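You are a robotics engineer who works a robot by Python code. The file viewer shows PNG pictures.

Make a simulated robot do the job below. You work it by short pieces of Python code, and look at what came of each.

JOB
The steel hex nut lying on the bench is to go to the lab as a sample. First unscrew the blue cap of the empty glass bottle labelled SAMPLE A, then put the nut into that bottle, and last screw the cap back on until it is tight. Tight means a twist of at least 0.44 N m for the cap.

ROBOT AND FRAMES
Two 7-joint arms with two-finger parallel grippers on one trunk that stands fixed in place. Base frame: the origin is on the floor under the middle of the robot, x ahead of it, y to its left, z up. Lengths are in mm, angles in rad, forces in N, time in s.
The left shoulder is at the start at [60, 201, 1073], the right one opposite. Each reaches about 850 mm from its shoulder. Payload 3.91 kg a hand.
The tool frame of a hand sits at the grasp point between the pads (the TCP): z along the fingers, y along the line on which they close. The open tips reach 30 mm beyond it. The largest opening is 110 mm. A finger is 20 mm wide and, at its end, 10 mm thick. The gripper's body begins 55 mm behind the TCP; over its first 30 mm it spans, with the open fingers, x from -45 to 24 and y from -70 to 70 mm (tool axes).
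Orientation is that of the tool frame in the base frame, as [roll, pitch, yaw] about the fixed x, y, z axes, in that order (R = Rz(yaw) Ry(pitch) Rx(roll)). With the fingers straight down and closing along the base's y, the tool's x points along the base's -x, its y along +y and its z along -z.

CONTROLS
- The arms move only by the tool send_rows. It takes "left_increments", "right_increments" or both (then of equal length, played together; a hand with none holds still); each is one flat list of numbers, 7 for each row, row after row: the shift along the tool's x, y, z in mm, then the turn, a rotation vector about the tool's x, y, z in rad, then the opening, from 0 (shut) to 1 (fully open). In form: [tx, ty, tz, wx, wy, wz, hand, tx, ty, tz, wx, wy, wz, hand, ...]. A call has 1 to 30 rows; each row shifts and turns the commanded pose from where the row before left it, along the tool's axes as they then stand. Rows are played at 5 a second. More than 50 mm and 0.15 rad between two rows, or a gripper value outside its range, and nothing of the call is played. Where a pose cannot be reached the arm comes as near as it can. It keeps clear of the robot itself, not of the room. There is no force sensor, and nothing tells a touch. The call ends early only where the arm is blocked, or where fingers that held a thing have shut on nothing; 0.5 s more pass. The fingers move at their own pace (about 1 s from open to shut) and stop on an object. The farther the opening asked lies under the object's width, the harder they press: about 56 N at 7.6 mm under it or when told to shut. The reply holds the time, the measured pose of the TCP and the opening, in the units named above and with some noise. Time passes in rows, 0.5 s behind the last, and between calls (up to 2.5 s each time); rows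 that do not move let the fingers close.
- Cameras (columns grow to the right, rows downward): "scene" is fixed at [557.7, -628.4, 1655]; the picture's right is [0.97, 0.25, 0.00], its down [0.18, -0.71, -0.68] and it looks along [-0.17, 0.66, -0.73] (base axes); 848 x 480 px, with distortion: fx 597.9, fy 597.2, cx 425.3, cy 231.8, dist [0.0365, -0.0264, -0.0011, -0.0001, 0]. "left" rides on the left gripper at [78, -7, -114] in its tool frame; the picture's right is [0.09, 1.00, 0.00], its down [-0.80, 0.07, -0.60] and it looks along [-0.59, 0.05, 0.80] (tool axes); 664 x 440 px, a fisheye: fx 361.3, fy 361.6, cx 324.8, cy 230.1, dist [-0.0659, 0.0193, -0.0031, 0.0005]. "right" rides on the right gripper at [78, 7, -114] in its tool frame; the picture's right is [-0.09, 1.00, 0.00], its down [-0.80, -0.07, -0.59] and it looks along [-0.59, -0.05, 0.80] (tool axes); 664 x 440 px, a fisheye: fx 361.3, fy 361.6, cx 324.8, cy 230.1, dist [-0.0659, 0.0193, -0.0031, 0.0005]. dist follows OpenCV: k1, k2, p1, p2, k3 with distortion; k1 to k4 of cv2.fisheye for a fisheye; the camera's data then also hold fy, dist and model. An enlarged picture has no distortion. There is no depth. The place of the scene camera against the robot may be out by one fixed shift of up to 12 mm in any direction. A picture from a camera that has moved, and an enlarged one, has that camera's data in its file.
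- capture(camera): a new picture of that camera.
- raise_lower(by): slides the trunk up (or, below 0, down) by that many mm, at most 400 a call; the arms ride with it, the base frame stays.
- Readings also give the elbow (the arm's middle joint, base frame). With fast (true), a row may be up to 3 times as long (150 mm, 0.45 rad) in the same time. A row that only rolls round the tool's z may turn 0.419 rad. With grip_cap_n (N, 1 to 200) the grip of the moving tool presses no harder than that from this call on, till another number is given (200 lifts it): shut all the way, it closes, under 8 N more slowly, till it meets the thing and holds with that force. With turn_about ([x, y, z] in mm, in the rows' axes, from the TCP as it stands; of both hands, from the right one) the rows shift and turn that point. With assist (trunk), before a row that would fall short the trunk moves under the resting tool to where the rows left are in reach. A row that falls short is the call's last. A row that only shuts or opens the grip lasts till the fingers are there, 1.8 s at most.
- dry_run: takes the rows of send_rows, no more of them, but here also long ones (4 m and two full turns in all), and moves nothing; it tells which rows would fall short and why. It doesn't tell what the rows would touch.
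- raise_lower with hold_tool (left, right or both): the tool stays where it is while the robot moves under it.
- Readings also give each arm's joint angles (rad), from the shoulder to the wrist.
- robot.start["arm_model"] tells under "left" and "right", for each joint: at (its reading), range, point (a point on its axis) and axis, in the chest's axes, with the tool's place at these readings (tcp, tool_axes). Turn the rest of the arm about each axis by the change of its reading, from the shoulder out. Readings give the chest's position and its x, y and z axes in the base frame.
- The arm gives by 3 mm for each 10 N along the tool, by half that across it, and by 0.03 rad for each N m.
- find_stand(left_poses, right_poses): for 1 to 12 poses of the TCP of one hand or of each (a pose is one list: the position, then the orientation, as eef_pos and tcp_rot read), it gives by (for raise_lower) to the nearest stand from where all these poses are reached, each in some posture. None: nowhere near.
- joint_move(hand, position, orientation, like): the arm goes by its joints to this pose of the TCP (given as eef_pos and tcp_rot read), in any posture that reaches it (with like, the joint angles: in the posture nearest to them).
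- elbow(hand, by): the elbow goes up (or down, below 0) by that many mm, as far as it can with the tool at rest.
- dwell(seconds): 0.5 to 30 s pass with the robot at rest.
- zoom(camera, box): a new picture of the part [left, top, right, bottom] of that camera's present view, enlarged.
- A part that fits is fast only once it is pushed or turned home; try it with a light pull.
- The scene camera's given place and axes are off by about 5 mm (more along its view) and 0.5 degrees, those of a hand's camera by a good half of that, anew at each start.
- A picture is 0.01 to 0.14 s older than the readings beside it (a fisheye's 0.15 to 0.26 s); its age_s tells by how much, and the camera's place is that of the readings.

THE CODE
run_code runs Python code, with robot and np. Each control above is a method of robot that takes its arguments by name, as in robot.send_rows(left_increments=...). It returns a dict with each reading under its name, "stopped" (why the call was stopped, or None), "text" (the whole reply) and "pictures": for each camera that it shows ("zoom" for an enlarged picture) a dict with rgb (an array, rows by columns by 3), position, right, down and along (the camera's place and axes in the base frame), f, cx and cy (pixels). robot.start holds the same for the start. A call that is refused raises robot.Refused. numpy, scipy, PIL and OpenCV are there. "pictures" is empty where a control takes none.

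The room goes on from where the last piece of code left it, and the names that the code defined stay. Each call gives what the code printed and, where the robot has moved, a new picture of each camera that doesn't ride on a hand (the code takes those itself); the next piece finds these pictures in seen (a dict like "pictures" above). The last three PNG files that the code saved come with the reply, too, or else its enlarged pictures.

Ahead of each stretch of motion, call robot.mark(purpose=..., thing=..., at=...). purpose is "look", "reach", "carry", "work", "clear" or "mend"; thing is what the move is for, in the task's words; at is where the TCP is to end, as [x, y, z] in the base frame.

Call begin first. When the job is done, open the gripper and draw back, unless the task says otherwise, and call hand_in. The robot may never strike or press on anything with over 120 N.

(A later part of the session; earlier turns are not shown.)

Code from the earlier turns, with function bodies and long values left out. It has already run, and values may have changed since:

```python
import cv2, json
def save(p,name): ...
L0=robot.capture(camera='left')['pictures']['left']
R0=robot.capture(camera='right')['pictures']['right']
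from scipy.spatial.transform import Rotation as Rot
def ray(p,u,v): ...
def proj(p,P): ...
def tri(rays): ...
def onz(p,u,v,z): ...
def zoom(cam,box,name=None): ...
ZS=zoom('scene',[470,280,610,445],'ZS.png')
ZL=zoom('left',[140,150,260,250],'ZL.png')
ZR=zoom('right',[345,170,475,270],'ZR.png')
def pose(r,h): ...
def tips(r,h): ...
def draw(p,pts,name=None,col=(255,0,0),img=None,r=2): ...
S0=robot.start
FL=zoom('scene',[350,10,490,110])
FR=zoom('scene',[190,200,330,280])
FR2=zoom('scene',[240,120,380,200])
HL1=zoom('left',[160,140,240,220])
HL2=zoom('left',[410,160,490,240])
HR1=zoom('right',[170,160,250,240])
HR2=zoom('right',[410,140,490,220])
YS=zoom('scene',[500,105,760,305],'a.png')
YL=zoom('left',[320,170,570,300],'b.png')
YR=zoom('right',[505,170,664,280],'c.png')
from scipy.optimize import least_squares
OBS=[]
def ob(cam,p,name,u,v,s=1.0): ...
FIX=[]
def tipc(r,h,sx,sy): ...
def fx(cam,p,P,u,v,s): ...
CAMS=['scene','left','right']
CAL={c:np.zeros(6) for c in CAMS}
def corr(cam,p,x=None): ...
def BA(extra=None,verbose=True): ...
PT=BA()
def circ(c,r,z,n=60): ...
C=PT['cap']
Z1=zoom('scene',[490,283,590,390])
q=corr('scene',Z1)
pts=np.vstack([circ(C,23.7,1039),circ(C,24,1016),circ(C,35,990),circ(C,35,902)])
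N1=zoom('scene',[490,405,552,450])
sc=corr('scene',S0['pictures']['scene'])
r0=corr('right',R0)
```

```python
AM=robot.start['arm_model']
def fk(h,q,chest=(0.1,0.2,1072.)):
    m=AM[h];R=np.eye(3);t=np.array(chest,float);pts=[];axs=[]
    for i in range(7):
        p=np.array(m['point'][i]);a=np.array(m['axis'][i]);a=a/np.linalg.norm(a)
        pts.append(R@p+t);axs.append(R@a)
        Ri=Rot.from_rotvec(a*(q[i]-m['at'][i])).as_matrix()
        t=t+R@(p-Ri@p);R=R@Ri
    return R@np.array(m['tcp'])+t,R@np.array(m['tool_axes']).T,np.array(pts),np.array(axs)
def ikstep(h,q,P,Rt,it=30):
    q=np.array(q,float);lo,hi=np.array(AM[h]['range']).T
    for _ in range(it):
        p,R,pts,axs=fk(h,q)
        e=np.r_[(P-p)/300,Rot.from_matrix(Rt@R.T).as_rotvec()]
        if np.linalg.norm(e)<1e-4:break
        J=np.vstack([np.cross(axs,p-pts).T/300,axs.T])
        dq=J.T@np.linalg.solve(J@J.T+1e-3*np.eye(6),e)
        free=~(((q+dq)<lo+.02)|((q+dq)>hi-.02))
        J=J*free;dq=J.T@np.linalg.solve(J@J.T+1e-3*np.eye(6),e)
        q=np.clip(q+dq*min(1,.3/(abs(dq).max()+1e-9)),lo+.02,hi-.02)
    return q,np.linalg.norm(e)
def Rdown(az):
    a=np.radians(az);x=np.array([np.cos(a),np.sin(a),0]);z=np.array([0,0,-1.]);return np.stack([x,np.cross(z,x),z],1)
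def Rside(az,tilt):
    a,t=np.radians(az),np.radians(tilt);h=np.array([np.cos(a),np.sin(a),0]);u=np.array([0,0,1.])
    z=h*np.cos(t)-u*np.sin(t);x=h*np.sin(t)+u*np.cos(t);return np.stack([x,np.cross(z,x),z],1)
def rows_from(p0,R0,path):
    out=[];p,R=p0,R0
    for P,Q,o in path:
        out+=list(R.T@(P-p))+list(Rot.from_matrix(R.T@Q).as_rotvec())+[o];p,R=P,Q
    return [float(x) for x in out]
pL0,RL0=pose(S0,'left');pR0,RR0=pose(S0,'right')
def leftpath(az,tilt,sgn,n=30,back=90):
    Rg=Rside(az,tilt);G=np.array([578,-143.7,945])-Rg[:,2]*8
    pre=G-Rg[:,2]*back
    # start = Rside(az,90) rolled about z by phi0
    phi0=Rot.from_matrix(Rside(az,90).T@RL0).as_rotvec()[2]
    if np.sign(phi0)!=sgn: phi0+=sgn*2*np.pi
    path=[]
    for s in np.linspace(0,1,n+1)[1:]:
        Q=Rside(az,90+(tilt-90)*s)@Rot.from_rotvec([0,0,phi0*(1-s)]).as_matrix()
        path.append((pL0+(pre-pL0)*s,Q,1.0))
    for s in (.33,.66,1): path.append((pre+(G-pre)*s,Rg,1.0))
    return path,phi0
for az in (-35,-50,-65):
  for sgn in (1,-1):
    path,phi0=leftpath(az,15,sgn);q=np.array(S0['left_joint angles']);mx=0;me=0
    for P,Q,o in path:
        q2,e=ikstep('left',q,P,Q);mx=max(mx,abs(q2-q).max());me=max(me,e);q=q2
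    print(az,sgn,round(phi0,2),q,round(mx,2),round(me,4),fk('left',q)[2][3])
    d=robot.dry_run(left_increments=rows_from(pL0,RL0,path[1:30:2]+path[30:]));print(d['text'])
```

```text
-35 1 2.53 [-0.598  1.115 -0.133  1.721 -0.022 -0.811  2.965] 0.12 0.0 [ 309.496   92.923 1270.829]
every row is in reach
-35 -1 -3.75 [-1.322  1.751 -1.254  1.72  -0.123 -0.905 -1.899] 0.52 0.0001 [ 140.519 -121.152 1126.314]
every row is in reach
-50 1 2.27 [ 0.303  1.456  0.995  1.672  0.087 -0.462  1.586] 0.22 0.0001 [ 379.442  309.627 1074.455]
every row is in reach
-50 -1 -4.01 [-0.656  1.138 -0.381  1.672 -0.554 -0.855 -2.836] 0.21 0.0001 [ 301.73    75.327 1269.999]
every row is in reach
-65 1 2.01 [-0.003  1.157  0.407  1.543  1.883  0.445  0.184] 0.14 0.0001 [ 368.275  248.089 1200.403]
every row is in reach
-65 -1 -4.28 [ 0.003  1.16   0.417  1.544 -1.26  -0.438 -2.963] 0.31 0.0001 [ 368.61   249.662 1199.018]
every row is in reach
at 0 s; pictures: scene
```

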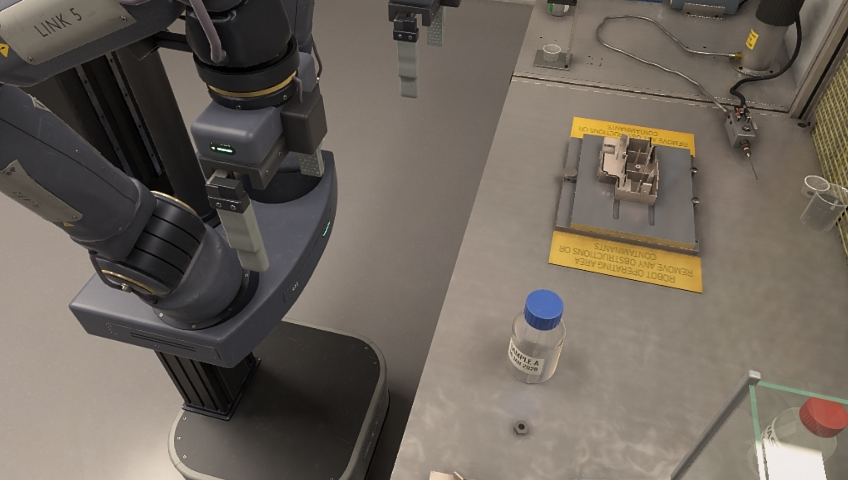

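```python
print({k:v for k,v in d.items() if k!='pictures'})
for az in (-50,-58):
    path,phi0=leftpath(az,15,1);q=np.array(S0['left_joint angles'])
    for i,(P,Q,o) in enumerate(path):
        q,e=ikstep('left',q,P,Q)
        if i%2==0: print(i,P.round(),q.round(2),fk('left',q)[2][3].round(),fk('left',q)[2][5].round())
q=np.array(S0['right_joint angles'])
for s in np.linspace(0,1,11):
    P=pR0+(np.array([578,-143.7,1049])-pR0)*s
    q,e=ikstep('right',q,P,Rdown(180-150*s));print(q.round(2),fk('right',q)[2][3].round())
for az in range(30,361,30):
    q,e=ikstep('right',q,P,Rdown(az));print(az,q.round(2),fk('right',q)[2][3].round())
for P in ([540,-200,1080],[500,-245,933],[579,-249,932]):
    q,e=ikstep('right',q,np.array(P),Rdown(252));print(q.round(2),e,fk('right',q)[2][3].round())
```

```text
{'stopped': None, 'text': 'every row is in reach', 'every row is in reach': ''}
0 [ 382.    2. 1279.] [-0.92  0.44 -0.21  1.1  -0.17  1.8   0.77] [ 145.  200. 1399.] [ 376.    9. 1484.]
2 [ 391.   -3. 1258.] [-0.93  0.4  -0.24  1.22 -0.15  1.64  0.91] [ 137.  211. 1401.] [ 374.   18. 1461.]
4 [ 401.   -8. 1237.] [-0.93  0.36 -0.26  1.33 -0.14  1.47  1.05] [ 130.  220. 1402.] [ 372.   26. 1437.]
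6 [ 410.  -13. 1215.] [-0.93  0.34 -0.29  1.44 -0.12  1.3   1.19] [ 125.  227. 1403.] [ 371.   34. 1411.]
8 [ 419.  -18. 1194.] [-0.93  0.32 -0.31  1.54 -0.09  1.13  1.31] [ 122.  232. 1403.] [ 369.   42. 1384.]
10 [ 429.  -23. 1173.] [-0.92  0.31 -0.33  1.63 -0.06  0.95  1.43] [ 121.  235. 1403.] [ 368.   50. 1355.]
12 [ 438.  -28. 1151.] [-0.91  0.32 -0.35  1.72 -0.01  0.77  1.52] [ 123.  235. 1402.] [ 367.   56. 1324.]
14 [ 447.  -33. 1130.] [-0.88  0.33 -0.35  1.8   0.08  0.59  1.58] [ 129.  232. 1401.] [ 367.   62. 1293.]
16 [ 457.  -38. 1109.] [-0.81  0.36 -0.31  1.87  0.21  0.42  1.58] [ 140.  231. 1399.] [ 368.   68. 1260.]
18 [ 466.  -43. 1088.] [-0.65  0.39 -0.17  1.93  0.4   0.24  1.5 ] [ 161.  235. 1393.] [ 369.   73. 1226.]
20 [ 475.  -48. 1066.] [-0.34  0.45  0.16  1.98  0.59  0.05  1.37] [ 198.  260. 1375.] [ 371.   76. 1191.]
22 [ 485.  -53. 1045.] [ 0.02  0.6   0.56  2.01  0.58 -0.16  1.36] [ 248.  302. 1334.] [ 373.   79. 1155.]
24 [ 494.  -59. 1024.] [ 0.23  0.79  0.79  2.03  0.45 -0.33  1.44] [ 292.  336. 1277.] [ 377.   81. 1118.]
26 [ 503.  -64. 1002.] [ 0.36  1.    0.92  2.03  0.31 -0.46  1.52] [ 324.  360. 1210.] [ 381.   82. 1081.]
28 [512. -69. 981.] [ 0.46  1.21  1.    2.    0.16 -0.52  1.58] [ 342.  376. 1136.] [ 387.   81. 1043.]
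30 [536. -93. 963.] [ 0.44  1.36  1.02  1.89  0.09 -0.52  1.6 ] [ 359.  358. 1090.] [ 408.   59. 1016.]
32 [ 573. -138.  947.] [ 0.3   1.46  1.    1.67  0.09 -0.46  1.59] [ 379.  310. 1074.] [ 446.   14. 1000.]
0 [ 383.    3. 1279.] [-0.92  0.44 -0.21  1.09 -0.17  1.81  0.76] [ 146.  201. 1399.] [ 378.   10. 1484.]
2 [ 393.   -2. 1258.] [-0.91  0.4  -0.23  1.21 -0.14  1.64  0.89] [ 139.  211. 1400.] [ 378.   21. 1461.]
4 [ 403.   -6. 1237.] [-0.91  0.37 -0.26  1.32 -0.11  1.48  1.01] [ 134.  220. 1401.] [ 379.   31. 1437.]
6 [ 413.  -11. 1215.] [-0.9   0.35 -0.28  1.42 -0.08  1.32  1.12] [ 130.  228. 1402.] [ 380.   41. 1411.]
8 [ 423.  -16. 1194.] [-0.88  0.33 -0.3   1.51 -0.03  1.15  1.22] [ 128.  233. 1402.] [ 381.   51. 1384.]
10 [ 433.  -20. 1173.] [-0.86  0.33 -0.31  1.6   0.02  0.99  1.3 ] [ 129.  235. 1401.] [ 383.   60. 1355.]
12 [ 443.  -25. 1151.] [-0.83  0.33 -0.32  1.69  0.1   0.82  1.36] [ 132.  236. 1400.] [ 384.   69. 1324.]
14 [ 453.  -29. 1130.] [-0.78  0.35 -0.31  1.76  0.22  0.66  1.37] [ 140.  236. 1399.] [ 387.   77. 1293.]
16 [ 463.  -34. 1109.] [-0.7   0.37 -0.26  1.82  0.38  0.52  1.33] [ 153.  236. 1395.] [ 389.   84. 1260.]
18 [ 473.  -38. 1088.] [-0.55  0.41 -0.13  1.88  0.6   0.38  1.21] [ 174.  242. 1388.] [ 393.   90. 1226.]
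20 [ 483.  -43. 1066.] [-0.31  0.47  0.11  1.92  0.87  0.24  1.  ] [ 204.  262. 1371.] [ 397.   95. 1191.]
22 [ 493.  -47. 1045.] [0.08 0.61 0.55 1.94 1.14 0.05 0.7 ] [ 252.  312. 1327.] [ 401.   99. 1155.]
24 [ 503.  -52. 1024.] [ 0.42  0.92  1.    1.95  1.03 -0.22  0.65] [ 304.  377. 1226.] [ 406.  102. 1118.]
26 [ 513.  -57. 1002.] [ 0.54  1.17  1.14  1.94  0.84 -0.33  0.74] [ 326.  398. 1140.] [ 412.  104. 1081.]
28 [523. -61. 981.] [ 0.61  1.39  1.21  1.92  0.7  -0.36  0.8 ] [ 331.  403. 1063.] [ 419.  105. 1043.]
30 [543. -88. 963.] [ 0.57  1.54  1.22  1.81  0.64 -0.35  0.81] [ 343.  377. 1020.] [ 438.   80. 1016.]
32 [ 574. -137.  947.] [ 0.42  1.62  1.2   1.61  0.62 -0.32  0.8 ] [ 367.  326. 1010.] [ 469.   31. 1000.]
[ 0.37 -0.03  0.57  1.23 -0.36  1.99  0.06] [  49. -313. 1391.]
[ 0.35  0.03  0.59  1.28 -0.37  1.91  0.39] [  67. -319. 1389.]
[ 0.32  0.09  0.61  1.32 -0.4   1.83  0.72] [  87. -325. 1386.]
[ 0.28  0.16  0.6   1.35 -0.43  1.76  1.05] [ 111. -329. 1381.]
[ 0.23  0.24  0.58  1.36 -0.46  1.69  1.36] [ 137. -330. 1374.]
[ 0.18  0.32  0.55  1.36 -0.49  1.63  1.67] [ 164. -328. 1367.]
[ 0.12  0.41  0.5   1.34 -0.52  1.57  1.96] [ 192. -322. 1358.]
[ 0.07  0.5   0.45  1.3  -0.54  1.52  2.24] [ 219. -313. 1348.]
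[ 0.02  0.59  0.39  1.26 -0.54  1.48  2.51] [ 245. -300. 1336.]
[-0.03  0.68  0.33  1.19 -0.54  1.44  2.77] [ 271. -284. 1322.]
[-0.22  0.77  0.    1.11 -0.35  1.36  2.93] [ 287. -236. 1319.]
30 [-0.22  0.77  0.    1.11 -0.35  1.36  2.93] [ 287. -236. 1319.]
60 [-0.16  0.77  0.1   1.11 -0.42  1.38  2.44] [ 290. -248. 1314.]
90 [-0.11  0.77  0.21  1.11 -0.49  1.39  1.95] [ 293. -259. 1309.]
120 [-0.06  0.78  0.3   1.11 -0.55  1.41  1.47] [ 297. -269. 1303.]
150 [-0.01  0.8   0.4   1.11 -0.62  1.44  0.98] [ 300. -279. 1296.]
180 [ 0.03  0.81  0.49  1.11 -0.68  1.46  0.48] [ 303. -288. 1289.]
210 [ 0.07  0.83  0.58  1.11 -0.74  1.48 -0.01] [ 307. -296. 1281.]
240 [ 0.11  0.85  0.67  1.11 -0.81  1.51 -0.51] [ 311. -304. 1273.]
270 [ 0.15  0.87  0.75  1.11 -0.86  1.54 -1.01] [ 315. -311. 1264.]
300 [ 0.18  0.9   0.83  1.11 -0.92  1.57 -1.51] [ 319. -317. 1255.]
330 [ 0.21  0.92  0.9   1.11 -0.98  1.6  -2.01] [ 322. -322. 1246.]
360 [ 0.23  0.95  0.97  1.11 -1.03  1.63 -2.51] [ 326. -327. 1236.]
[ 0.28  0.68  0.75  1.26 -0.77  1.53 -0.77] 3.325989909710273e-06 [ 264. -345. 1299.]
[ 0.5   0.73  0.67  1.62 -0.89  1.13 -0.73] 5.856377291954323e-07 [ 257. -388. 1272.]
[ 0.4   0.92  0.65  1.25 -0.9   1.27 -0.85] 6.285563695927706e-06 [ 306. -368. 1231.]
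at 0 s; pictures: none, as the robot has not moved
```

```python
ss=lambda s:(lambda t:t*t*(3-2*t))(np.clip(s,0,1))
def handpts(P,Q,o=110):
    pts=[]
    for sy in(-1,1):
        for z in (30,10,-10,-30,-55):
            for x in(-10,10):
                for t in (0,10 if z>15 else 18): pts.append([x,sy*(o/2+t),z])
    for z in(-55,-70,-85):
        for x in(-45,-20,0,24):
            for y in(-70,-35,0,35,70): pts.append([x,y,z])
    for z in(-110,-140,-170,-205,-240):
        for a in np.linspace(0,6.28,10): pts.append([52*np.cos(a),52*np.sin(a),z])
    for x in(60,100):
        for y in(-25,25):
            for z in(-95,-135): pts.append([x,y,z])
    return np.array(pts)@Q.T+P
from scipy.spatial.distance import cdist
BOT=np.array([578,-143.7,0])
RgL=Rside(-45,14);GL=BOT+[0,0,945]-RgL[:,2]*8;preL=GL-RgL[:,2]*85
preR=BOT+[0,0,1105];AZ0=45
phi0=Rot.from_matrix(Rside(-45,90).T@Rdown(180)).as_rotvec()[2]
pl=[];pr=[]
for s in np.linspace(0,1,31)[1:]:
    w=ss(s)
    Q=Rside(-45,90+(14-90)*w)@Rot.from_rotvec([0,0,phi0*(1-w)]).as_matrix()
    P=pL0+(preL-pL0)*np.array([w**1.4,w**1.4,w]);pl.append((P,Q,1.0))
    P=pR0+(preR-pR0)*np.array([1-(1-w)**1.3,1-(1-w)**1.15,w]);pr.append((P,Rdown(180+(AZ0-180)*w),1.0))
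q=np.array(S0['left_joint angles'])
for i,(a,b) in enumerate(zip(pl,pr)):
    q,e=ikstep('left',q,a[0],a[1])
    if i%3==2: print(i,cdist(handpts(*a[:2]),handpts(*b[:2])).min().round(),handpts(*a[:2])[:,2].min().round(),q.round(2),fk('left',q)[2][3].round())
HLp=handpts(GL,RgL,70);print('low',HLp[:,2].min(),HLp[HLp[:,2].argmin()])
print('turn',[cdist(HLp,handpts(BOT+[0,0,1049],Rdown(az),47)).min().round() for az in range(0,360,30)])
print('nut',cdist(HLp,handpts(np.array([579,-249,932]),Rdown(252),40)).min(),'capspot',[cdist(HLp,handpts(np.array([x,y,933]),Rdown(252),65)).min().round() for x,y in((500,-245),(500,-265),(490,-280),(670,-200))])
rl=rows_from(pL0,RL0,pl);rr=rows_from(pR0,RR0,pr)
for r_ in (rl,rr):
    m=np.array(r_).reshape(-1,7);print(np.linalg.norm(m[:,:3],axis=1).max(),np.linalg.norm(m[:,3:6],axis=1).max())
print(robot.dry_run(left_increments=rl,right_increments=rr)['text'])
```

```text
2 150.0 1249.0 [-0.93  0.43 -0.21  1.1  -0.18  1.81  0.76] [ 143.  202. 1400.]
5 135.0 1218.0 [-0.95  0.36 -0.24  1.26 -0.17  1.62  0.95] [ 129.  219. 1402.]
8 120.0 1173.0 [-0.97  0.3  -0.28  1.47 -0.16  1.33  1.21] [ 114.  237. 1404.]
11 112.0 1120.0 [-0.98  0.26 -0.33  1.69 -0.15  0.96  1.5 ] [ 106.  248. 1404.]
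14 97.0 1066.0 [-0.96  0.28 -0.38  1.89 -0.07  0.54  1.75] [ 112.  243. 1404.]
17 109.0 1020.0 [-0.72  0.37 -0.2   2.03  0.23  0.11  1.76] [ 150.  235. 1396.]
20 97.0 987.0 [-0.15  0.57  0.39  2.09  0.25 -0.31  1.84] [ 240.  275. 1349.]
23 90.0 965.0 [ 0.09  0.84  0.61  2.08  0.05 -0.58  2.03] [ 309.  301. 1277.]
26 87.0 944.0 [ 0.2   1.04  0.69  2.03 -0.1  -0.69  2.13] [ 344.  317. 1213.]
29 87.0 937.0 [ 0.24  1.12  0.72  2.01 -0.16 -0.72  2.17] [ 354.  321. 1187.]
low 916.5777717403593 [576.575 -43.28  916.578]
turn [np.float64(38.0), np.float64(37.0), np.float64(39.0), np.float64(39.0), np.float64(52.0), np.float64(52.0), np.float64(39.0), np.float64(39.0), np.float64(37.0), np.float64(38.0), np.float64(44.0), np.float64(44.0)]
nut 31.46978399405175 capspot [np.float64(39.0), np.float64(58.0), np.float64(72.0), np.float64(38.0)]
18.295445361766344 0.13497641069541913
18.58403631370863 0.11763519158441797
every row is in reach
at 0 s; pictures: scene
```

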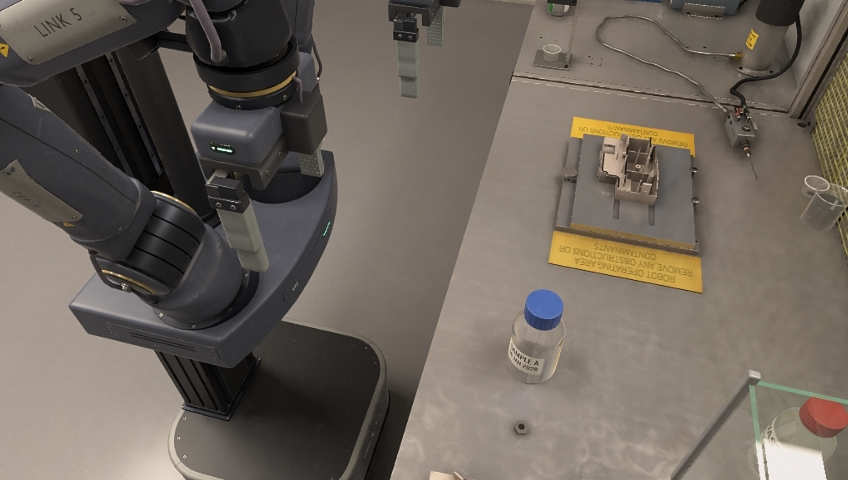

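```python
CMD={'left':(pL0,RL0,1.0),'right':(pR0,RR0,1.0)}
LOG=[]
def azof(R): return np.degrees(np.arctan2(R[1,0],R[0,0]))%360
def report(r):
    print('t',r['clock'],'stopped',r['stopped'],'chest',r['chest position'])
    for h in('left','right'):
        p,R=pose(r,h);c=CMD[h]
        print(h,p,'err',(p-c[0]).round(1),'rot err mrad',(Rot.from_matrix(R@c[1].T).as_rotvec()*1000).round(1),'open',r[h+'_opening'],'q',r[h+'_joint angles'],'elb',r[h+'_elbow'])
def go(left=None,right=None,**kw):
    global LAST
    a={}
    if left: a['left_increments']=rows_from(*CMD['left'][:2],left)
    if right: a['right_increments']=rows_from(*CMD['right'][:2],right)
    r=robot.send_rows(**a,**kw)
    if left: CMD['left']=left[-1]
    if right: CMD['right']=right[-1]
    LAST=r;LOG.append((r,dict(CMD)));report(r)
    return r
pl=[(P+np.array([0,0,4])*ss((i+1)/30),Q,o) for i,(P,Q,o) in enumerate(pl)]
pr=[(P,Q,1.0 if i<18 else 0.68) for i,(P,Q,o) in enumerate(pr)]
robot.mark(purpose='reach',thing='the glass bottle SAMPLE A and its blue cap',at=[578,-144,1049])
r=go(pl,pr);print(r['text']);S1=r
L1=robot.capture(camera='left')['pictures']['left']; R1=robot.capture(camera='right')['pictures']['right']
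save(L1,'a.png');save(R1,'b.png')
```

```text
t 7.2 stopped None chest [2.7, -0.3, 1073.6]
left [513.3 -78.3 972.3] err [-0.9  1.6  0.8] rot err mrad [-4.1  0.5 -2.8] open 110.1 q [0.216, 1.073, 0.688, 2.028, -0.178, -0.731, 2.232] elb [350.2, 317.4, 1207.7]
right [ 578.2 -144.2 1105.8] err [ 0.2 -0.5  0.8] rot err mrad [ 1.7 -4.   0.6] open 74.8 q [-0.241, 0.723, 0.035, 1.005, -0.361, 1.511, 2.663] elb [275.1, -235.9, 1329.7]
clock: 7.2
left_eef_pos: [513.3, -78.3, 972.3]
left_tcp_rot: [3.128, -1.329, -0.775]
left_opening: 110.1
left_joint angles: [0.216, 1.073, 0.688, 2.028, -0.178, -0.731, 2.232]
left_elbow: [350.2, 317.4, 1207.7]
right_eef_pos: [578.2, -144.2, 1105.8]
right_tcp_rot: [3.14, -0.004, 0.786]
right_opening: 74.8
right_joint angles: [-0.241, 0.723, 0.035, 1.005, -0.361, 1.511, 2.663]
right_elbow: [275.1, -235.9, 1329.7]
left joints allow a turn about the tool's z of: [5.76, -2.443]
right joints allow a turn about the tool's z of: [0.349, -5.934]
trunk travel left (down, up): [-517.0, 73.0]
chest position: [2.7, -0.3, 1073.6]
chest axes: [[1.0, 0.0, -0.0024], [0.0, 1.0, 0.0], [0.0024, 0.0, 1.0]]
at 7 s; pictures: scene, a.png, b.png
```

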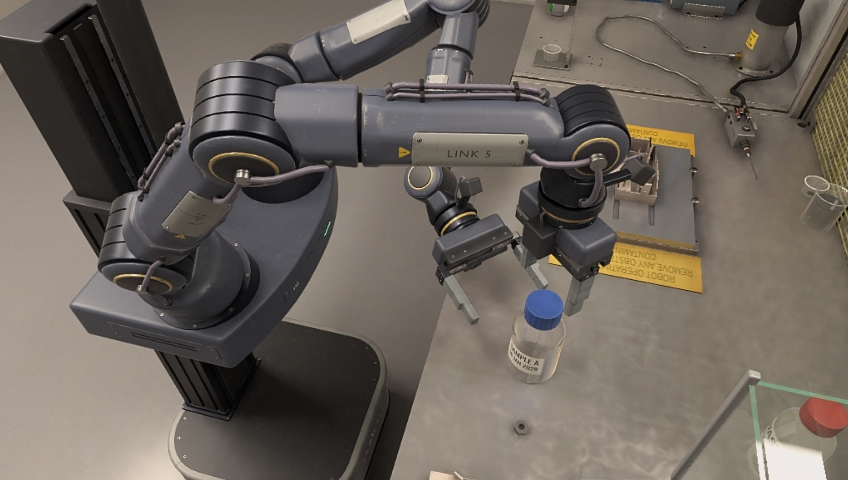

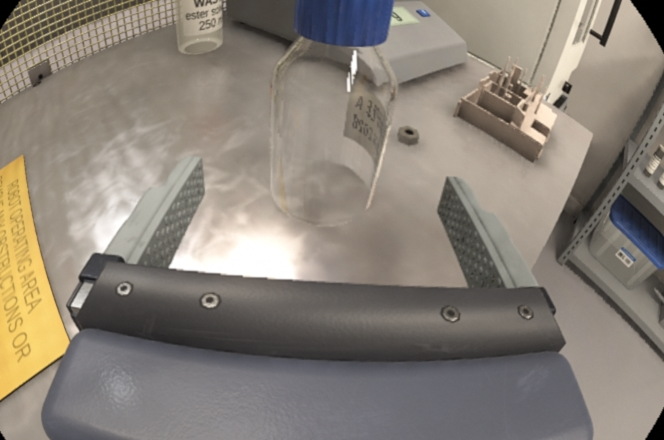

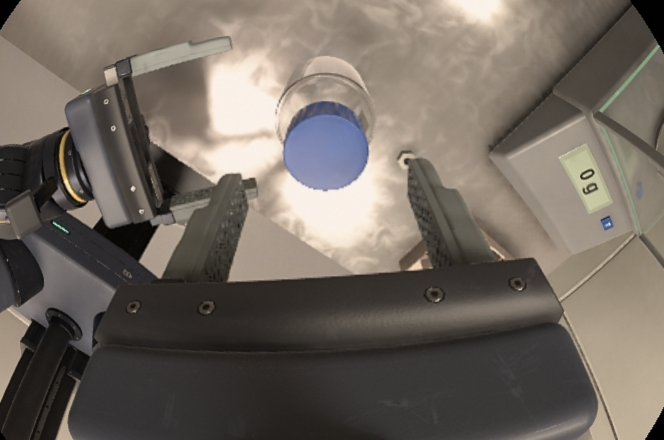

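```python
Z2R=zoom('right',[260,45,430,205]);Z2L=zoom('left',[230,0,460,235]);Z2S=zoom('scene',[440,240,620,445])
pts=np.vstack([circ(C,23.7,1039),circ(C,24,1016),circ(C,35,985),circ(C,35,902),[C],[PT['nut']]])
draw(corr('right',Z2R),pts,'a.png',r=0.9);draw(corr('left',Z2L),pts,'b.png',r=0.9);draw(corr('scene',Z2S),np.vstack([pts,tips(S1,'left'),tips(S1,'right')]),'c.png',r=0.9)
print(proj(corr('right',Z2R),[C,PT['nut']]),proj(corr('left',Z2L),PT['nut']))
for h,p in (('left',L1),('right',R1),('left',Z2L),('right',Z2R)):
    t,R=pose(S1,h);print(R.T@(p['position']-t),R.T@p['right']*1000,R.T@p['down']*1000,R.T@p['along']*1000,p['age_s'])
```

```text
[[245.702 470.565]
 [540.43  498.532]] [[456.017 430.834]]
[  78.989   -6.695 -112.065] [ 86.97  996.18    1.598] [-800.347   70.871 -595.317] [-593.242   50.585  803.511] 0.224
[  79.079    7.299 -113.173] [-90.824 995.835   0.823] [-799.081  -72.435 -596.817] [-594.394  -54.879  802.342] 0.179
[  78.989   -6.695 -112.065] [ 86.97  996.18    1.598] [-800.347   70.871 -595.317] [-593.242   50.585  803.511] 0.224
[  79.079    7.299 -113.173] [-90.824 995.835   0.823] [-799.081  -72.435 -596.817] [-594.394  -54.879  802.342] 0.179
at 7 s; pictures: a.png, b.png, c.png
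```

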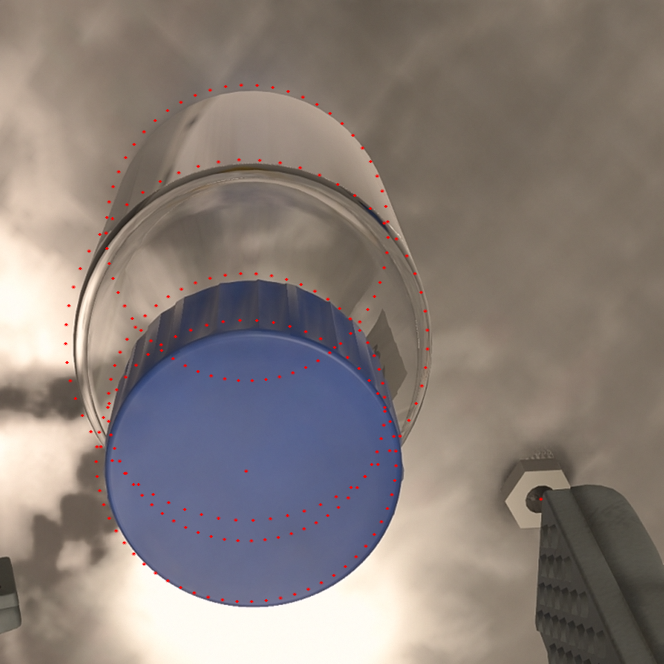

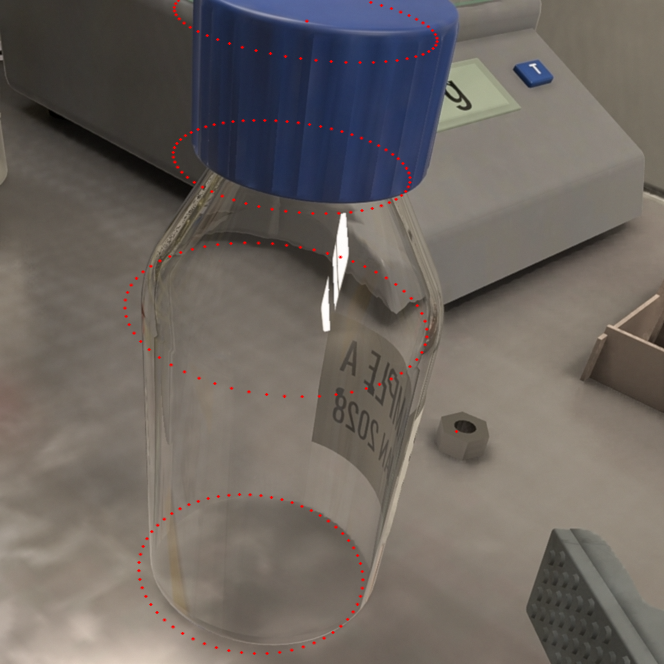

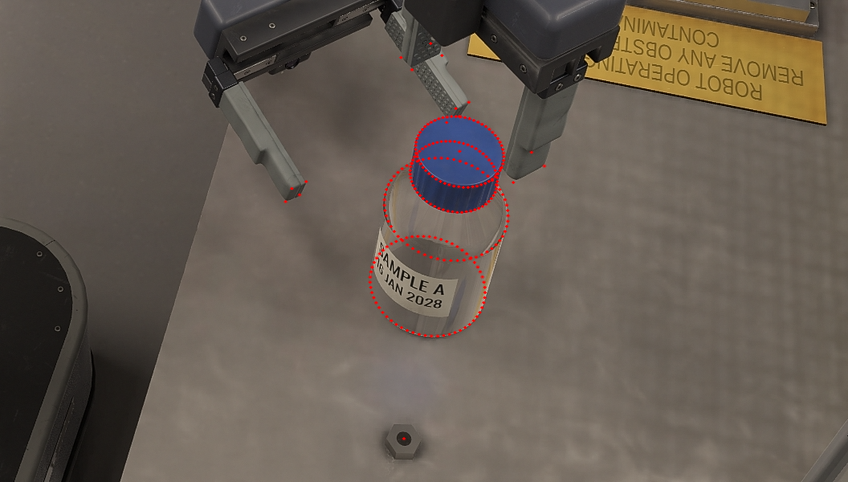

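```python
MS={'left':[],'right':[]}
def addmount(h,r,p):
    t,R=pose(r,h);M=np.stack([p['right'],p['down'],p['along']],1)
    MS[h].append((R.T@(p['position']-t),R.T@M))
NOM={'left':np.array([78,-7,-114.]),'right':np.array([78,7,-114.])}
def mount(h):
    n=len(MS[h]);t=(np.sum([m[0] for m in MS[h]],0)+7*NOM[h])/(n+7)
    return t,Rot.from_matrix([m[1] for m in MS[h]]).mean().as_matrix()
def campose(h,p):
    t,Rm=mount(h);M=Rot.from_matrix(np.stack([p['right'],p['down'],p['along']],1)).as_matrix()
    R=M@Rm.T;return p['position']-R@t,R
addmount('left',S0,L0);addmount('left',S1,L1);addmount('right',S0,R0);addmount('right',S1,R1)
def tc(h,p,o,sx,sy):
    t,R=campose(h,p);return t+R@np.array([sx*10,sy*(o/2+0.6),29.7])
FIX.clear()
fx('scene',FL,tc('left',L0,110,1,1),458,166.5,.7);fx('scene',FL,tc('left',L0,110,-1,1),529,175,.7)
fx('scene',FR2,tc('right',R0,110,1,1),370,322.5,.7);fx('scene',FR2,tc('right',R0,110,-1,1),489,344,.7);fx('scene',FR,tc('right',R0,110,-1,-1),480,390,.7)
fx('left',HL1,tc('left',L0,110,1,-1),365,182,.7);fx('left',HL1,tc('left',L0,110,-1,-1),402,455,.7)
fx('left',HL2,tc('left',L0,110,1,1),954-664,172,.7);fx('left',HL2,tc('left',L0,110,-1,1),870-664,428,.7)
fx('right',HR1,tc('right',R0,110,1,-1),319,175,.7);fx('right',HR1,tc('right',R0,110,-1,-1),401,426,.7)
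fx('right',HR2,tc('right',R0,110,1,1),939-664,190,.7);fx('right',HR2,tc('right',R0,110,-1,1),905-664,460,.7)
ob('left',Z2L,'nut',465,426.5);ob('right',Z2R,'nut',540.5,499,1.5)
def bluecont(p,thr=14,step=6):
    im=cv2.GaussianBlur(p['rgb'].astype(np.float32),(0,0),0.8);m=((im[...,2]-im[...,0])>thr).astype(np.uint8)
    cs,_=cv2.findContours(m,cv2.RETR_EXTERNAL,cv2.CHAIN_APPROX_NONE);c=max(cs,key=cv2.contourArea)[:,0].astype(float)
    H,W=m.shape;c=c[(c[:,0]>2)&(c[:,1]>2)&(c[:,0]<W-3)&(c[:,1]<H-3)]
    return c[::step]
from scipy.spatial import ConvexHull
def sil(q,P3,c):
    eq=ConvexHull(proj(q,P3)).equations
    return (c@eq[:,:2].T+eq[:,2]).max(1)+0.5
def capmodel(c,r,hh): return np.vstack([circ(c,r-1,c[2],90),circ(c,r,c[2]-1,90),circ(c,r,c[2]-hh,90)])
SIL=[(c,p,bluecont(p)) for c,p in(('scene',Z1),('right',ZR),('right',Z2R),('left',Z2L))]
def BA2():
    names=sorted({o[2] for o in OBS})
    P0=[tri([ray(corr(c,p),u,v) for c,p,n,u,v,s in OBS if n==nm])[0] for nm in names]
    def res(x):
        cal={c:x[6*i:6*i+6] for i,c in enumerate(CAMS)};P={n:x[18+3*i:21+3*i] for i,n in enumerate(names)}
        r=[]
        for c,p,n,u,v,s in OBS: r+=list((proj(corr(c,p,cal[c]),P[n])[0]-[u,v])/s)
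        for c,p,W,u,v,s in FIX:
            r+=list((proj(corr(c,p,cal[c]),W)[0]-[u,v])*np.linalg.norm(W-p['position'])/p['f']/s)
        r+=list(cal['scene']/[9,9,11,.007,.007,.007])
        for c in CAMS[1:]: r+=list(cal[c]/[2,2,3,.004,.004,.004])
        r+=[(P[k][2]-P['y1'][2])/0.5 for k in('y2','y3','y4')]
        for c,p,ct in SIL: r+=list(sil(corr(c,p,cal[c]),capmodel(P['cap'],x[-2],x[-1]),ct)/np.sqrt(len(ct)/8))
        return np.array(r)
    s=least_squares(res,np.concatenate([CAL[c] for c in CAMS]+P0+[[23.7,23.5]]),x_scale='jac')
    sd=np.sqrt(np.diag(np.linalg.inv(s.jac.T@s.jac)))
    for i,c in enumerate(CAMS): CAL[c]=s.x[6*i:6*i+6]; print(c,CAL[c][:3],CAL[c][3:]*1000)
    P={n:s.x[18+3*i:21+3*i] for i,n in enumerate(names)}
    for i,n in enumerate(names): print(n,P[n],sd[18+3*i:21+3*i])
    print('cost',s.cost,s.x[-2:]);print(s.fun[:2*len(OBS)+2*len(FIX)+21].round(1))
    return P,s.x[-2:]
PT,(CR,CH)=BA2();C=PT['cap']
pts=np.vstack([circ(C,CR,C[2]-1),circ(C,CR,C[2]-CH),circ(C,35,985),circ(C,34,902),[C],[PT['nut']]])
draw(corr('right',Z2R),pts,'a.png',r=0.9);draw(corr('left',Z2L),pts,'b.png',r=0.9)
for h,p in(('left',L1),('right',R1)):
    t,R=campose(h,p);print(h,t,t-CMD[h][0],Rot.from_matrix(R@CMD[h][1].T).as_rotvec()*1000)
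for h,p,t0,R_ in(('left',L0,pL0,RL0),('right',R0,pR0,RR0)):
    t,R=campose(h,p);print(h,t,t-t0,Rot.from_matrix(R@R_.T).as_rotvec()*1000)
```

```text
scene [-7.103 -6.308 -0.183] [ 6.23  -7.706 -3.737]
left [-0.238 -1.777  3.932] [1.051 0.085 0.281]
right [ 0.679  0.331 -6.155] [ 4.386 -6.239  0.937]
boss [705.92  278.072 947.475] [1.33  2.358 2.072]
cap [ 577.485 -145.901 1040.821] [0.195 0.199 0.358]
knob [589.826 258.548 923.944] [1.137 2.327 2.191]
nut [ 578.842 -250.529  906.793] [0.284 0.305 0.492]
y1 [579.09   47.048 901.633] [0.721 0.725 1.093]
y2 [579.392 122.865 901.658] [0.786 0.837 1.109]
y3 [581.142 466.227 901.653] [1.148 1.623 1.195]
y4 [822.076 466.487 901.66 ] [1.541 1.893 1.194]
cost 512.673307450253 [23.478 24.514]
[ 0.3 -1.3 -2.2  0.8 -0.4  1.2  0.7  0.5  0.3 -0.8  2.5  0.9 -0.1  0.1 -0.2 -0.6  0.5  1.   0.  -0.3  0.3 -0.1 -0.6  0.  -0.1 -0.5  0.4 -0.3 -0.6  0.3  0.1
  0.1  0.1 -0.2 -0.3  1.   0.7  0.6  0.2 -0.9 -0.7 -0.6 -0.2  1.9  2.8  3.  -0.2 -0.8  0.5 -0.2 -0.4  0.1 -0.6  0.   0.7 -0.6  0.5 -0.2  0.7  0.6  2.4 -0.4
  1.8  0.6  2.3 -0.7  2.4 -0.9 -2.2 -0.6 -2.1 -1.2 -0.8 -0.7 -0.   0.9 -1.1 -0.5 -0.1 -0.9  1.3  0.3  0.   0.1  0.3  0.2 -2.1  1.1 -1.6  0.2  0.1  0.   0.1]
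left [514.357 -79.904 972.774] [ 0.164 -0.012  1.275] [-3.942  1.169 -2.3  ]
right [ 578.901 -143.744 1105.119] [ 0.901 -0.044  0.119] [ 1.314 -3.572 -0.976]
left [ 378.316    3.909 1290.48 ] [ 0.816 -0.991  0.48 ] [ 0.394  0.605 -0.466]
right [ 333.529 -295.746 1312.79 ] [-0.671 -0.146 -0.01 ] [-0.005  0.545  1.575]
at 7 s; pictures: a.png, b.png
```

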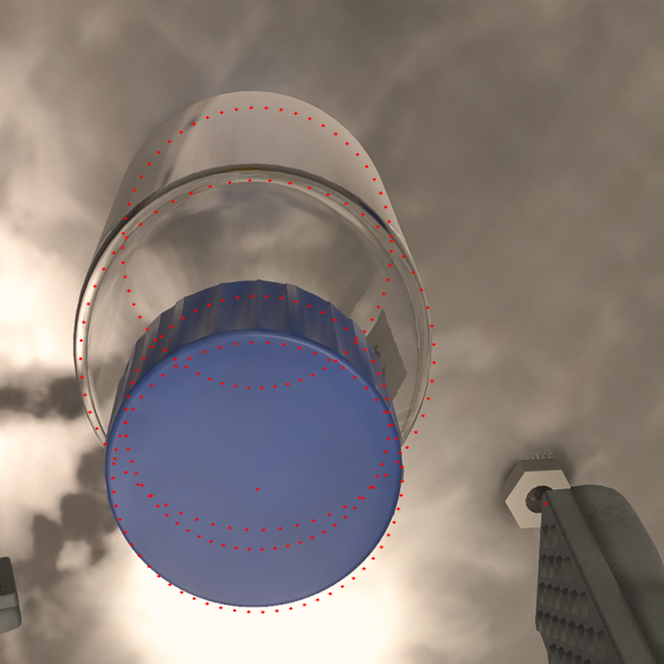

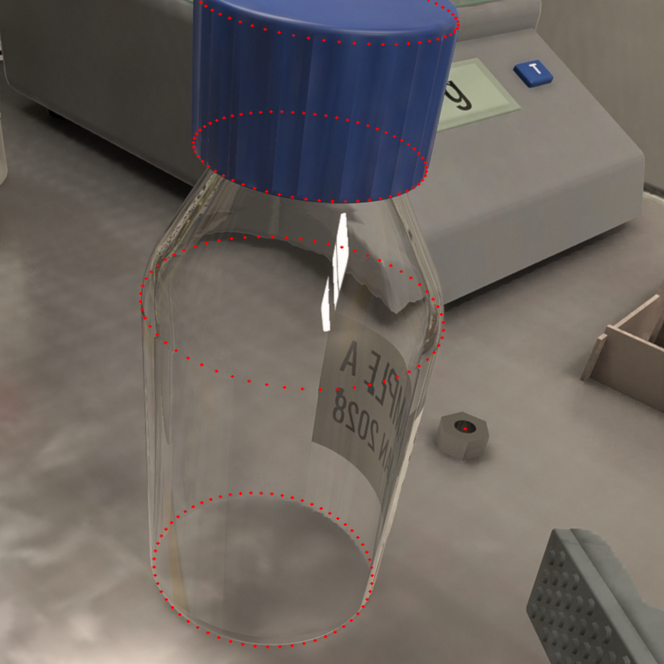

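```python
ct=bluecont(Z2R,8);ct=ct[ct[:,1]>460];ct=np.vstack([ct,np.repeat([[257,280.5],[216,285.5],[296,285.5],[180,301.5],[330,302]],8,0)])
SIL[2]=('right',Z2R,ct)
PT,(CR,CH)=BA2();C=PT['cap']
for c,p,ct in SIL: 
    e=sil(corr(c,p),capmodel(C,CR,CH),ct);print(c,e.mean(),e.std())
pts=np.vstack([circ(C,CR,C[2]-1),circ(C,CR,C[2]-CH),circ(C,35,985),circ(C,34,902),[C],[PT['nut']]])
draw(corr('right',Z2R),pts,'a.png',r=0.9);draw(corr('left',Z2L),pts,'b.png',r=0.9);
```

```text
scene [-7.009 -6.593  0.52 ] [ 6.405 -7.434 -5.944]
left [-1.178 -1.558  3.668] [ 1.196  2.813 -1.974]
right [-0.192 -0.113 -1.613] [ 2.337 -0.604 -0.546]
boss [705.694 279.398 947.839] [1.332 2.375 2.074]
cap [ 577.787 -145.021 1041.368] [0.192 0.199 0.357]
knob [589.619 258.811 924.726] [1.136 2.342 2.191]
nut [ 578.909 -249.461  908.143] [0.281 0.303 0.487]
y1 [579.215  47.687 902.011] [0.72  0.728 1.095]
y2 [579.366 123.45  902.063] [0.785 0.842 1.11 ]
y3 [580.398 467.239 901.964] [1.144 1.636 1.196]
y4 [821.781 469.11  902.015] [1.542 1.906 1.196]
cost 68.14524516870345 [23.548 25.013]
[ 0.5 -1.6 -1.7  0.9  0.2  1.9 -0.1 -1.   0.2 -1.   0.2 -0.2 -0.2  0.4  0.  -0.2  0.5  0.6 -0.2  0.   0.4  0.4 -0.5 -0.3 -0.5 -0.3  0.2  0.5 -0.4 -0.   0.1
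 -0.3 -0.2 -0.2 -0.4  1.2  0.9  0.7  0.2 -0.8 -0.6 -0.5 -0.5  0.   2.   0.4  0.1 -0.5  0.8  0.2 -0.8  0.1 -1.   0.2  0.  -0.4  1.5 -0.7  1.6  0.1  3.  -0.4
  2.4  0.6 -0.3 -1.9 -0.  -1.3  0.1 -1.7 -0.  -1.7 -0.8 -0.7  0.   0.9 -1.1 -0.8 -0.6 -0.8  1.2  0.3  0.7 -0.5 -0.1 -0.1 -0.5  0.6 -0.2 -0.1  0.1 -0.1  0. ]
scene 0.6028312694993067 0.7319209053674584
right -0.7829470368983467 1.9004189003143708
right -0.023578813437355656 0.7292991106931955
left 0.20286430954378742 1.7785219682914928
at 7 s; pictures: a.png, b.png
```

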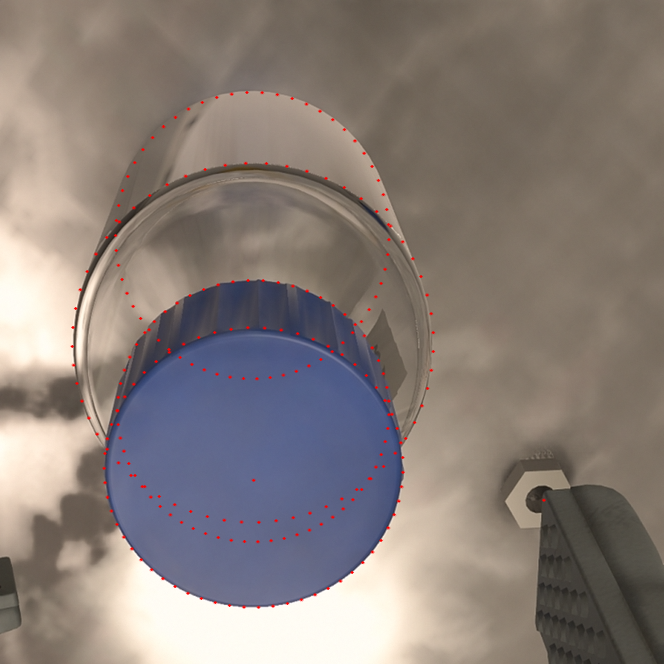

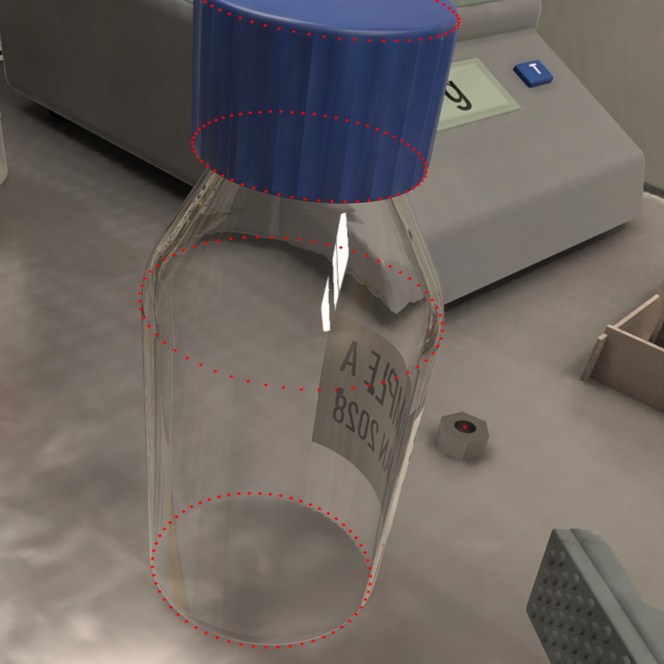

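```python
CMD['left']=(*campose('left',L1),1.0);CMD['right']=(*campose('right',R1),0.68)
from scipy.spatial.transform import Slerp
def line(a,P,Q,o,n,ease=ss):
    sl=Slerp([0,1],Rot.from_matrix([a[1],Q]))
    return [(a[0]+(np.array(P,float)-a[0])*ease(s),sl(float(ease(s))).as_matrix(),o) for s in np.linspace(0,1,n+1)[1:]]
def hold(a,o,n=1): return [(a[0],a[1],o)]*n
def shot(h): 
    p=robot.capture(camera=h)['pictures'][h];addmount(h,LAST,p);t,R=campose(h,p)
    print(h,'campose',t.round(2),'err',(t-CMD[h][0]).round(2),'rot mrad',(Rot.from_matrix(R@CMD[h][1].T).as_rotvec()*1000).round(1))
    return p
BOT=np.array([577.8,-145.0,0]);GL=BOT+[0,0,948]-RgL[:,2]*6
pl=line(CMD['left'],GL,RgL,1.0,8);pl+=hold(pl[-1],0.0,1)
pr=line(CMD['right'],BOT+[0,0,1050],Rdown(40),0.68,9)
robot.mark(purpose='reach',thing='the glass bottle SAMPLE A and its blue cap',at=[float(x) for x in GL.round()])
r=go(pl,pr)
L2=shot('left');R2=shot('right');save(L2,'a.png');save(R2,'b.png')
Z3S=zoom('scene',[450,250,630,445],'c.png')
```

```text
t 9.8 stopped None chest [3.0, -0.6, 1073.5]
left [ 574.  -140.7  948.3] err [ 0.3  0.2 -1.2] rot err mrad [ 6.  -1.2  4.4] open 67.7 q [0.066, 1.248, 0.658, 1.707, -0.14, -0.634, 2.194] elb [381.3, 259.0, 1167.7]
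right [ 576.9 -145.4 1051.5] err [-0.9 -0.4  1.5] rot err mrad [0.1 4.  0.9] open 74.8 q [-0.222, 0.744, 0.0, 1.134, -0.349, 1.36, 2.756] elb [284.1, -237.7, 1322.9]
left campose [ 573.42 -141.58  949.49] err [-0.27 -0.7   0.04] rot mrad [ 3.  -0.8  3.5]
right campose [ 576.15 -145.5  1050.76] err [-1.65 -0.5   0.76] rot mrad [0.9 3.6 1.8]
at 10 s; pictures: scene, a.png, b.png, c.png
```

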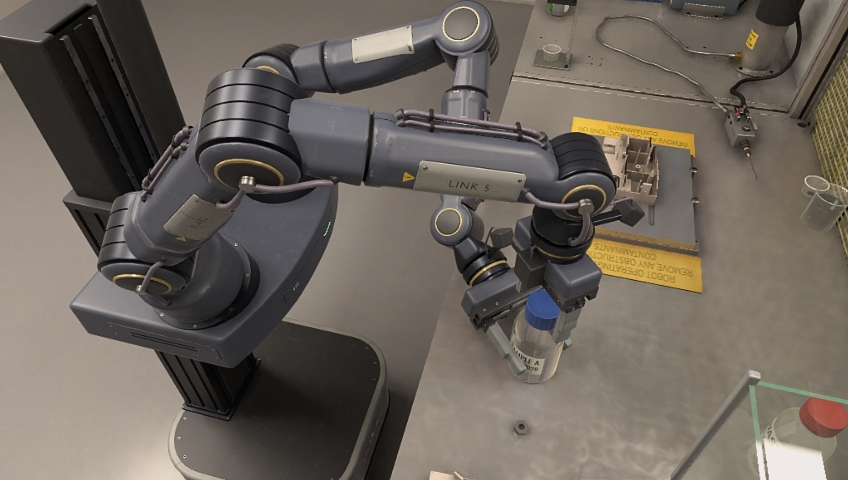

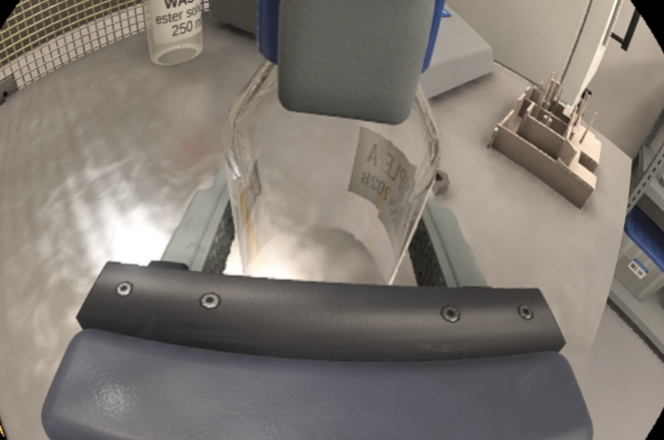

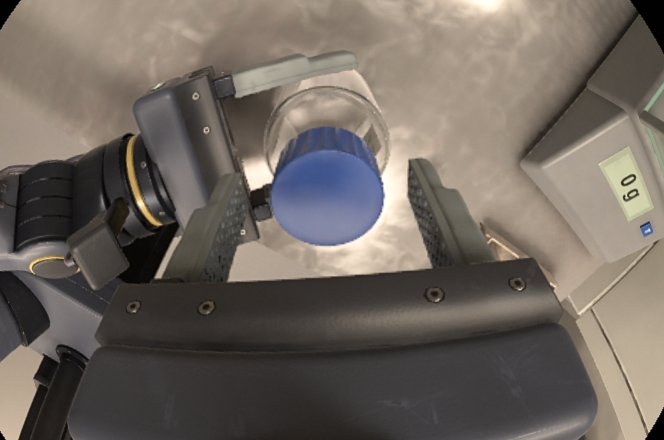

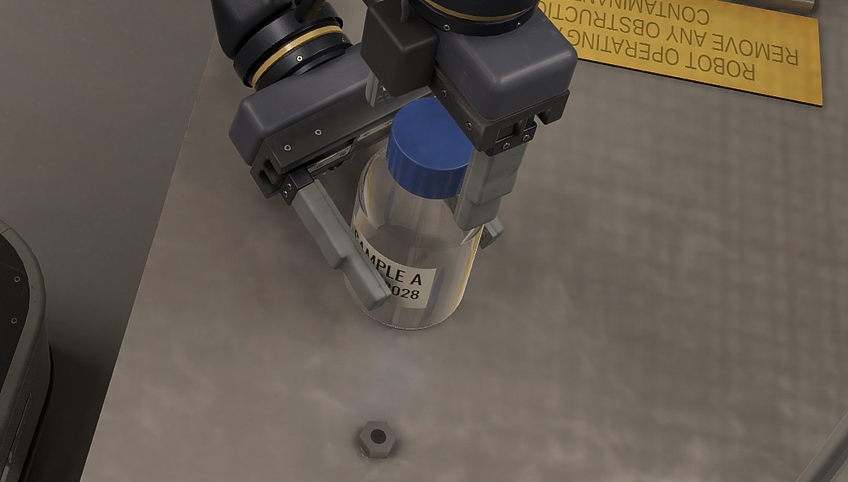

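```python
def T(p,R): M=np.eye(4);M[:3,:3]=R;M[:3,3]=p;return M
for h,p0,(t0,Q0),p1 in(('left',L0,(pL0,RL0),L1),('right',R0,(pR0,RR0),R1)):
    M=T(*campose(h,p0))@np.linalg.inv(T(t0,Q0))@T(*LOG[0][1][h][:2])@np.linalg.inv(T(*campose(h,p1)))@T(*CMD[h][:2])
    print(h,M[:3,3]-CMD[h][0],Rot.from_matrix(M[:3,:3]@CMD[h][1].T).as_rotvec()*1000, mount(h)[0],np.mean([m[0] for m in MS[h]],0))
    CMD[h]=(M[:3,3],M[:3,:3],CMD[h][2])
Z3R=zoom('right',[225,80,435,270])
ct=bluecont(Z3R,8)
def fitcap(items,c0,fixz=False):
    def f(x):
        c=np.r_[x[:2],c0[2] if fixz else x[2]]
        return np.concatenate([sil(corr(cam,p),capmodel(c,CR,CH),ct) for cam,p,ct in items])
    s=least_squares(f,np.array(c0,float),loss='cauchy',f_scale=1.0);return s.x,np.median(abs(s.fun))
print(fitcap([('right',Z3R,ct)],C),fitcap([('right',Z3R,ct)],C,True),fitcap([('scene',Z3S,bluecont(Z3S))],C,True),fitcap([('scene',Z1,bluecont(Z1))],C,True))
pts=np.vstack([circ(C,CR,C[2]-1),circ(C,CR,C[2]-CH),[tc('right',Z3R,74.8,sx,sy) for sx in(-1,1) for sy in (-1,1)]])
draw(corr('right',Z3R),pts,'a.png',r=1.2);
```

```text
left [ 0.795 -1.694 -0.53 ] [ 2.131 -1.3    0.353] [  78.123   -7.008 -113.849] [  78.411   -7.027 -113.497]
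right [-2.037  0.199 -0.121] [-0.671  3.518  2.551] [  78.131    6.956 -113.826] [  78.438    6.854 -113.418]
(array([ 577.669, -145.225, 1041.489]), np.float64(0.6196310593015255)) (array([ 577.606, -145.27 , 1041.368]), np.float64(0.727048496877984)) (array([ 577.929, -144.455, 1041.368]), np.float64(0.6564780982939453)) (array([ 577.713, -144.796, 1041.368]), np.float64(0.716331031418008))
at 10 s; pictures: a.png
```

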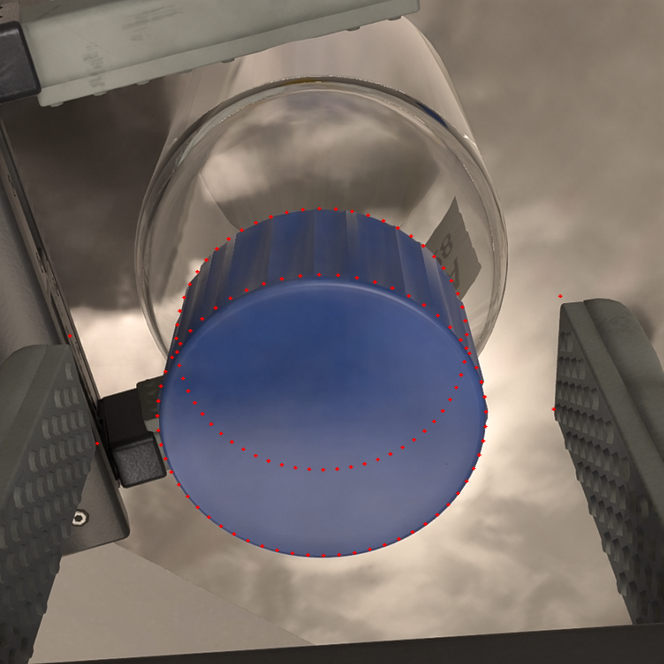

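```python
BOT=np.array([577.7,-145.1,0])
def screw(az0,az1,z0,z1,o=0.0,step=0.146,xy=None,ramp=2):
    xy=BOT if xy is None else xy
    tot=abs(np.radians(az1-az0));n=1
    while True:
        w=np.minimum(1,np.minimum(np.arange(1,n+1),np.arange(n,0,-1))/(ramp+1))
        if w.sum()*step>=tot:break
        n+=1
    s=np.cumsum(w)/w.sum()
    return [(np.array([xy[0],xy[1],z0+(z1-z0)*k]),Rdown(az0+(az1-az0)*k),o) for k in s]
pr=[(BOT+[0,0,1050],Rdown(40),0.68)];pr+=hold(pr[-1],0.0,1)+screw(40,220,1050,1051.7)
print(len(pr))
robot.mark(purpose='work',thing='unscrew the blue cap',at=[578,-145,1052])
r=go(right=pr)
L3=shot('left');R3=shot('right')
Z4R=zoom('right',[225,80,435,270],'a.png');Z4L=zoom('left',[200,0,480,280],'b.png');Z4S=zoom('scene',[450,250,630,445],'c.png')
print(fitcap([('right',Z4R,bluecont(Z4R,8))],C))
```

```text
26
t 15.9 stopped None chest [2.9, -0.7, 1073.8]
left [ 572.6 -141.   948.4] err [-1.9  1.6 -0.5] rot err mrad [ 0.9 -5.4  3.8] open 67.7 q [0.066, 1.251, 0.66, 1.709, -0.145, -0.641, 2.194] elb [381.3, 259.0, 1167.7]
right [ 577.8 -143.7 1052.6] err [0.1 1.4 0.9] rot err mrad [ 1.4 -4.1  0.5] open 45.3 q [0.073, 0.805, 0.581, 1.131, -0.737, 1.478, -0.18] elb [303.3, -298.8, 1285.9]
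left campose [ 573.5  -142.66  949.06] err [-0.98 -0.08  0.13] rot mrad [ 2.3 -5.1  3.2]
right campose [ 577.95 -144.41 1053.25] err [0.25 0.69 1.55] rot mrad [ 1.2 -3.  -0. ]
(array([ 577.924, -144.576, 1043.451]), np.float64(0.8136020797143146))
at 16 s; pictures: scene, a.png, b.png, c.png
```

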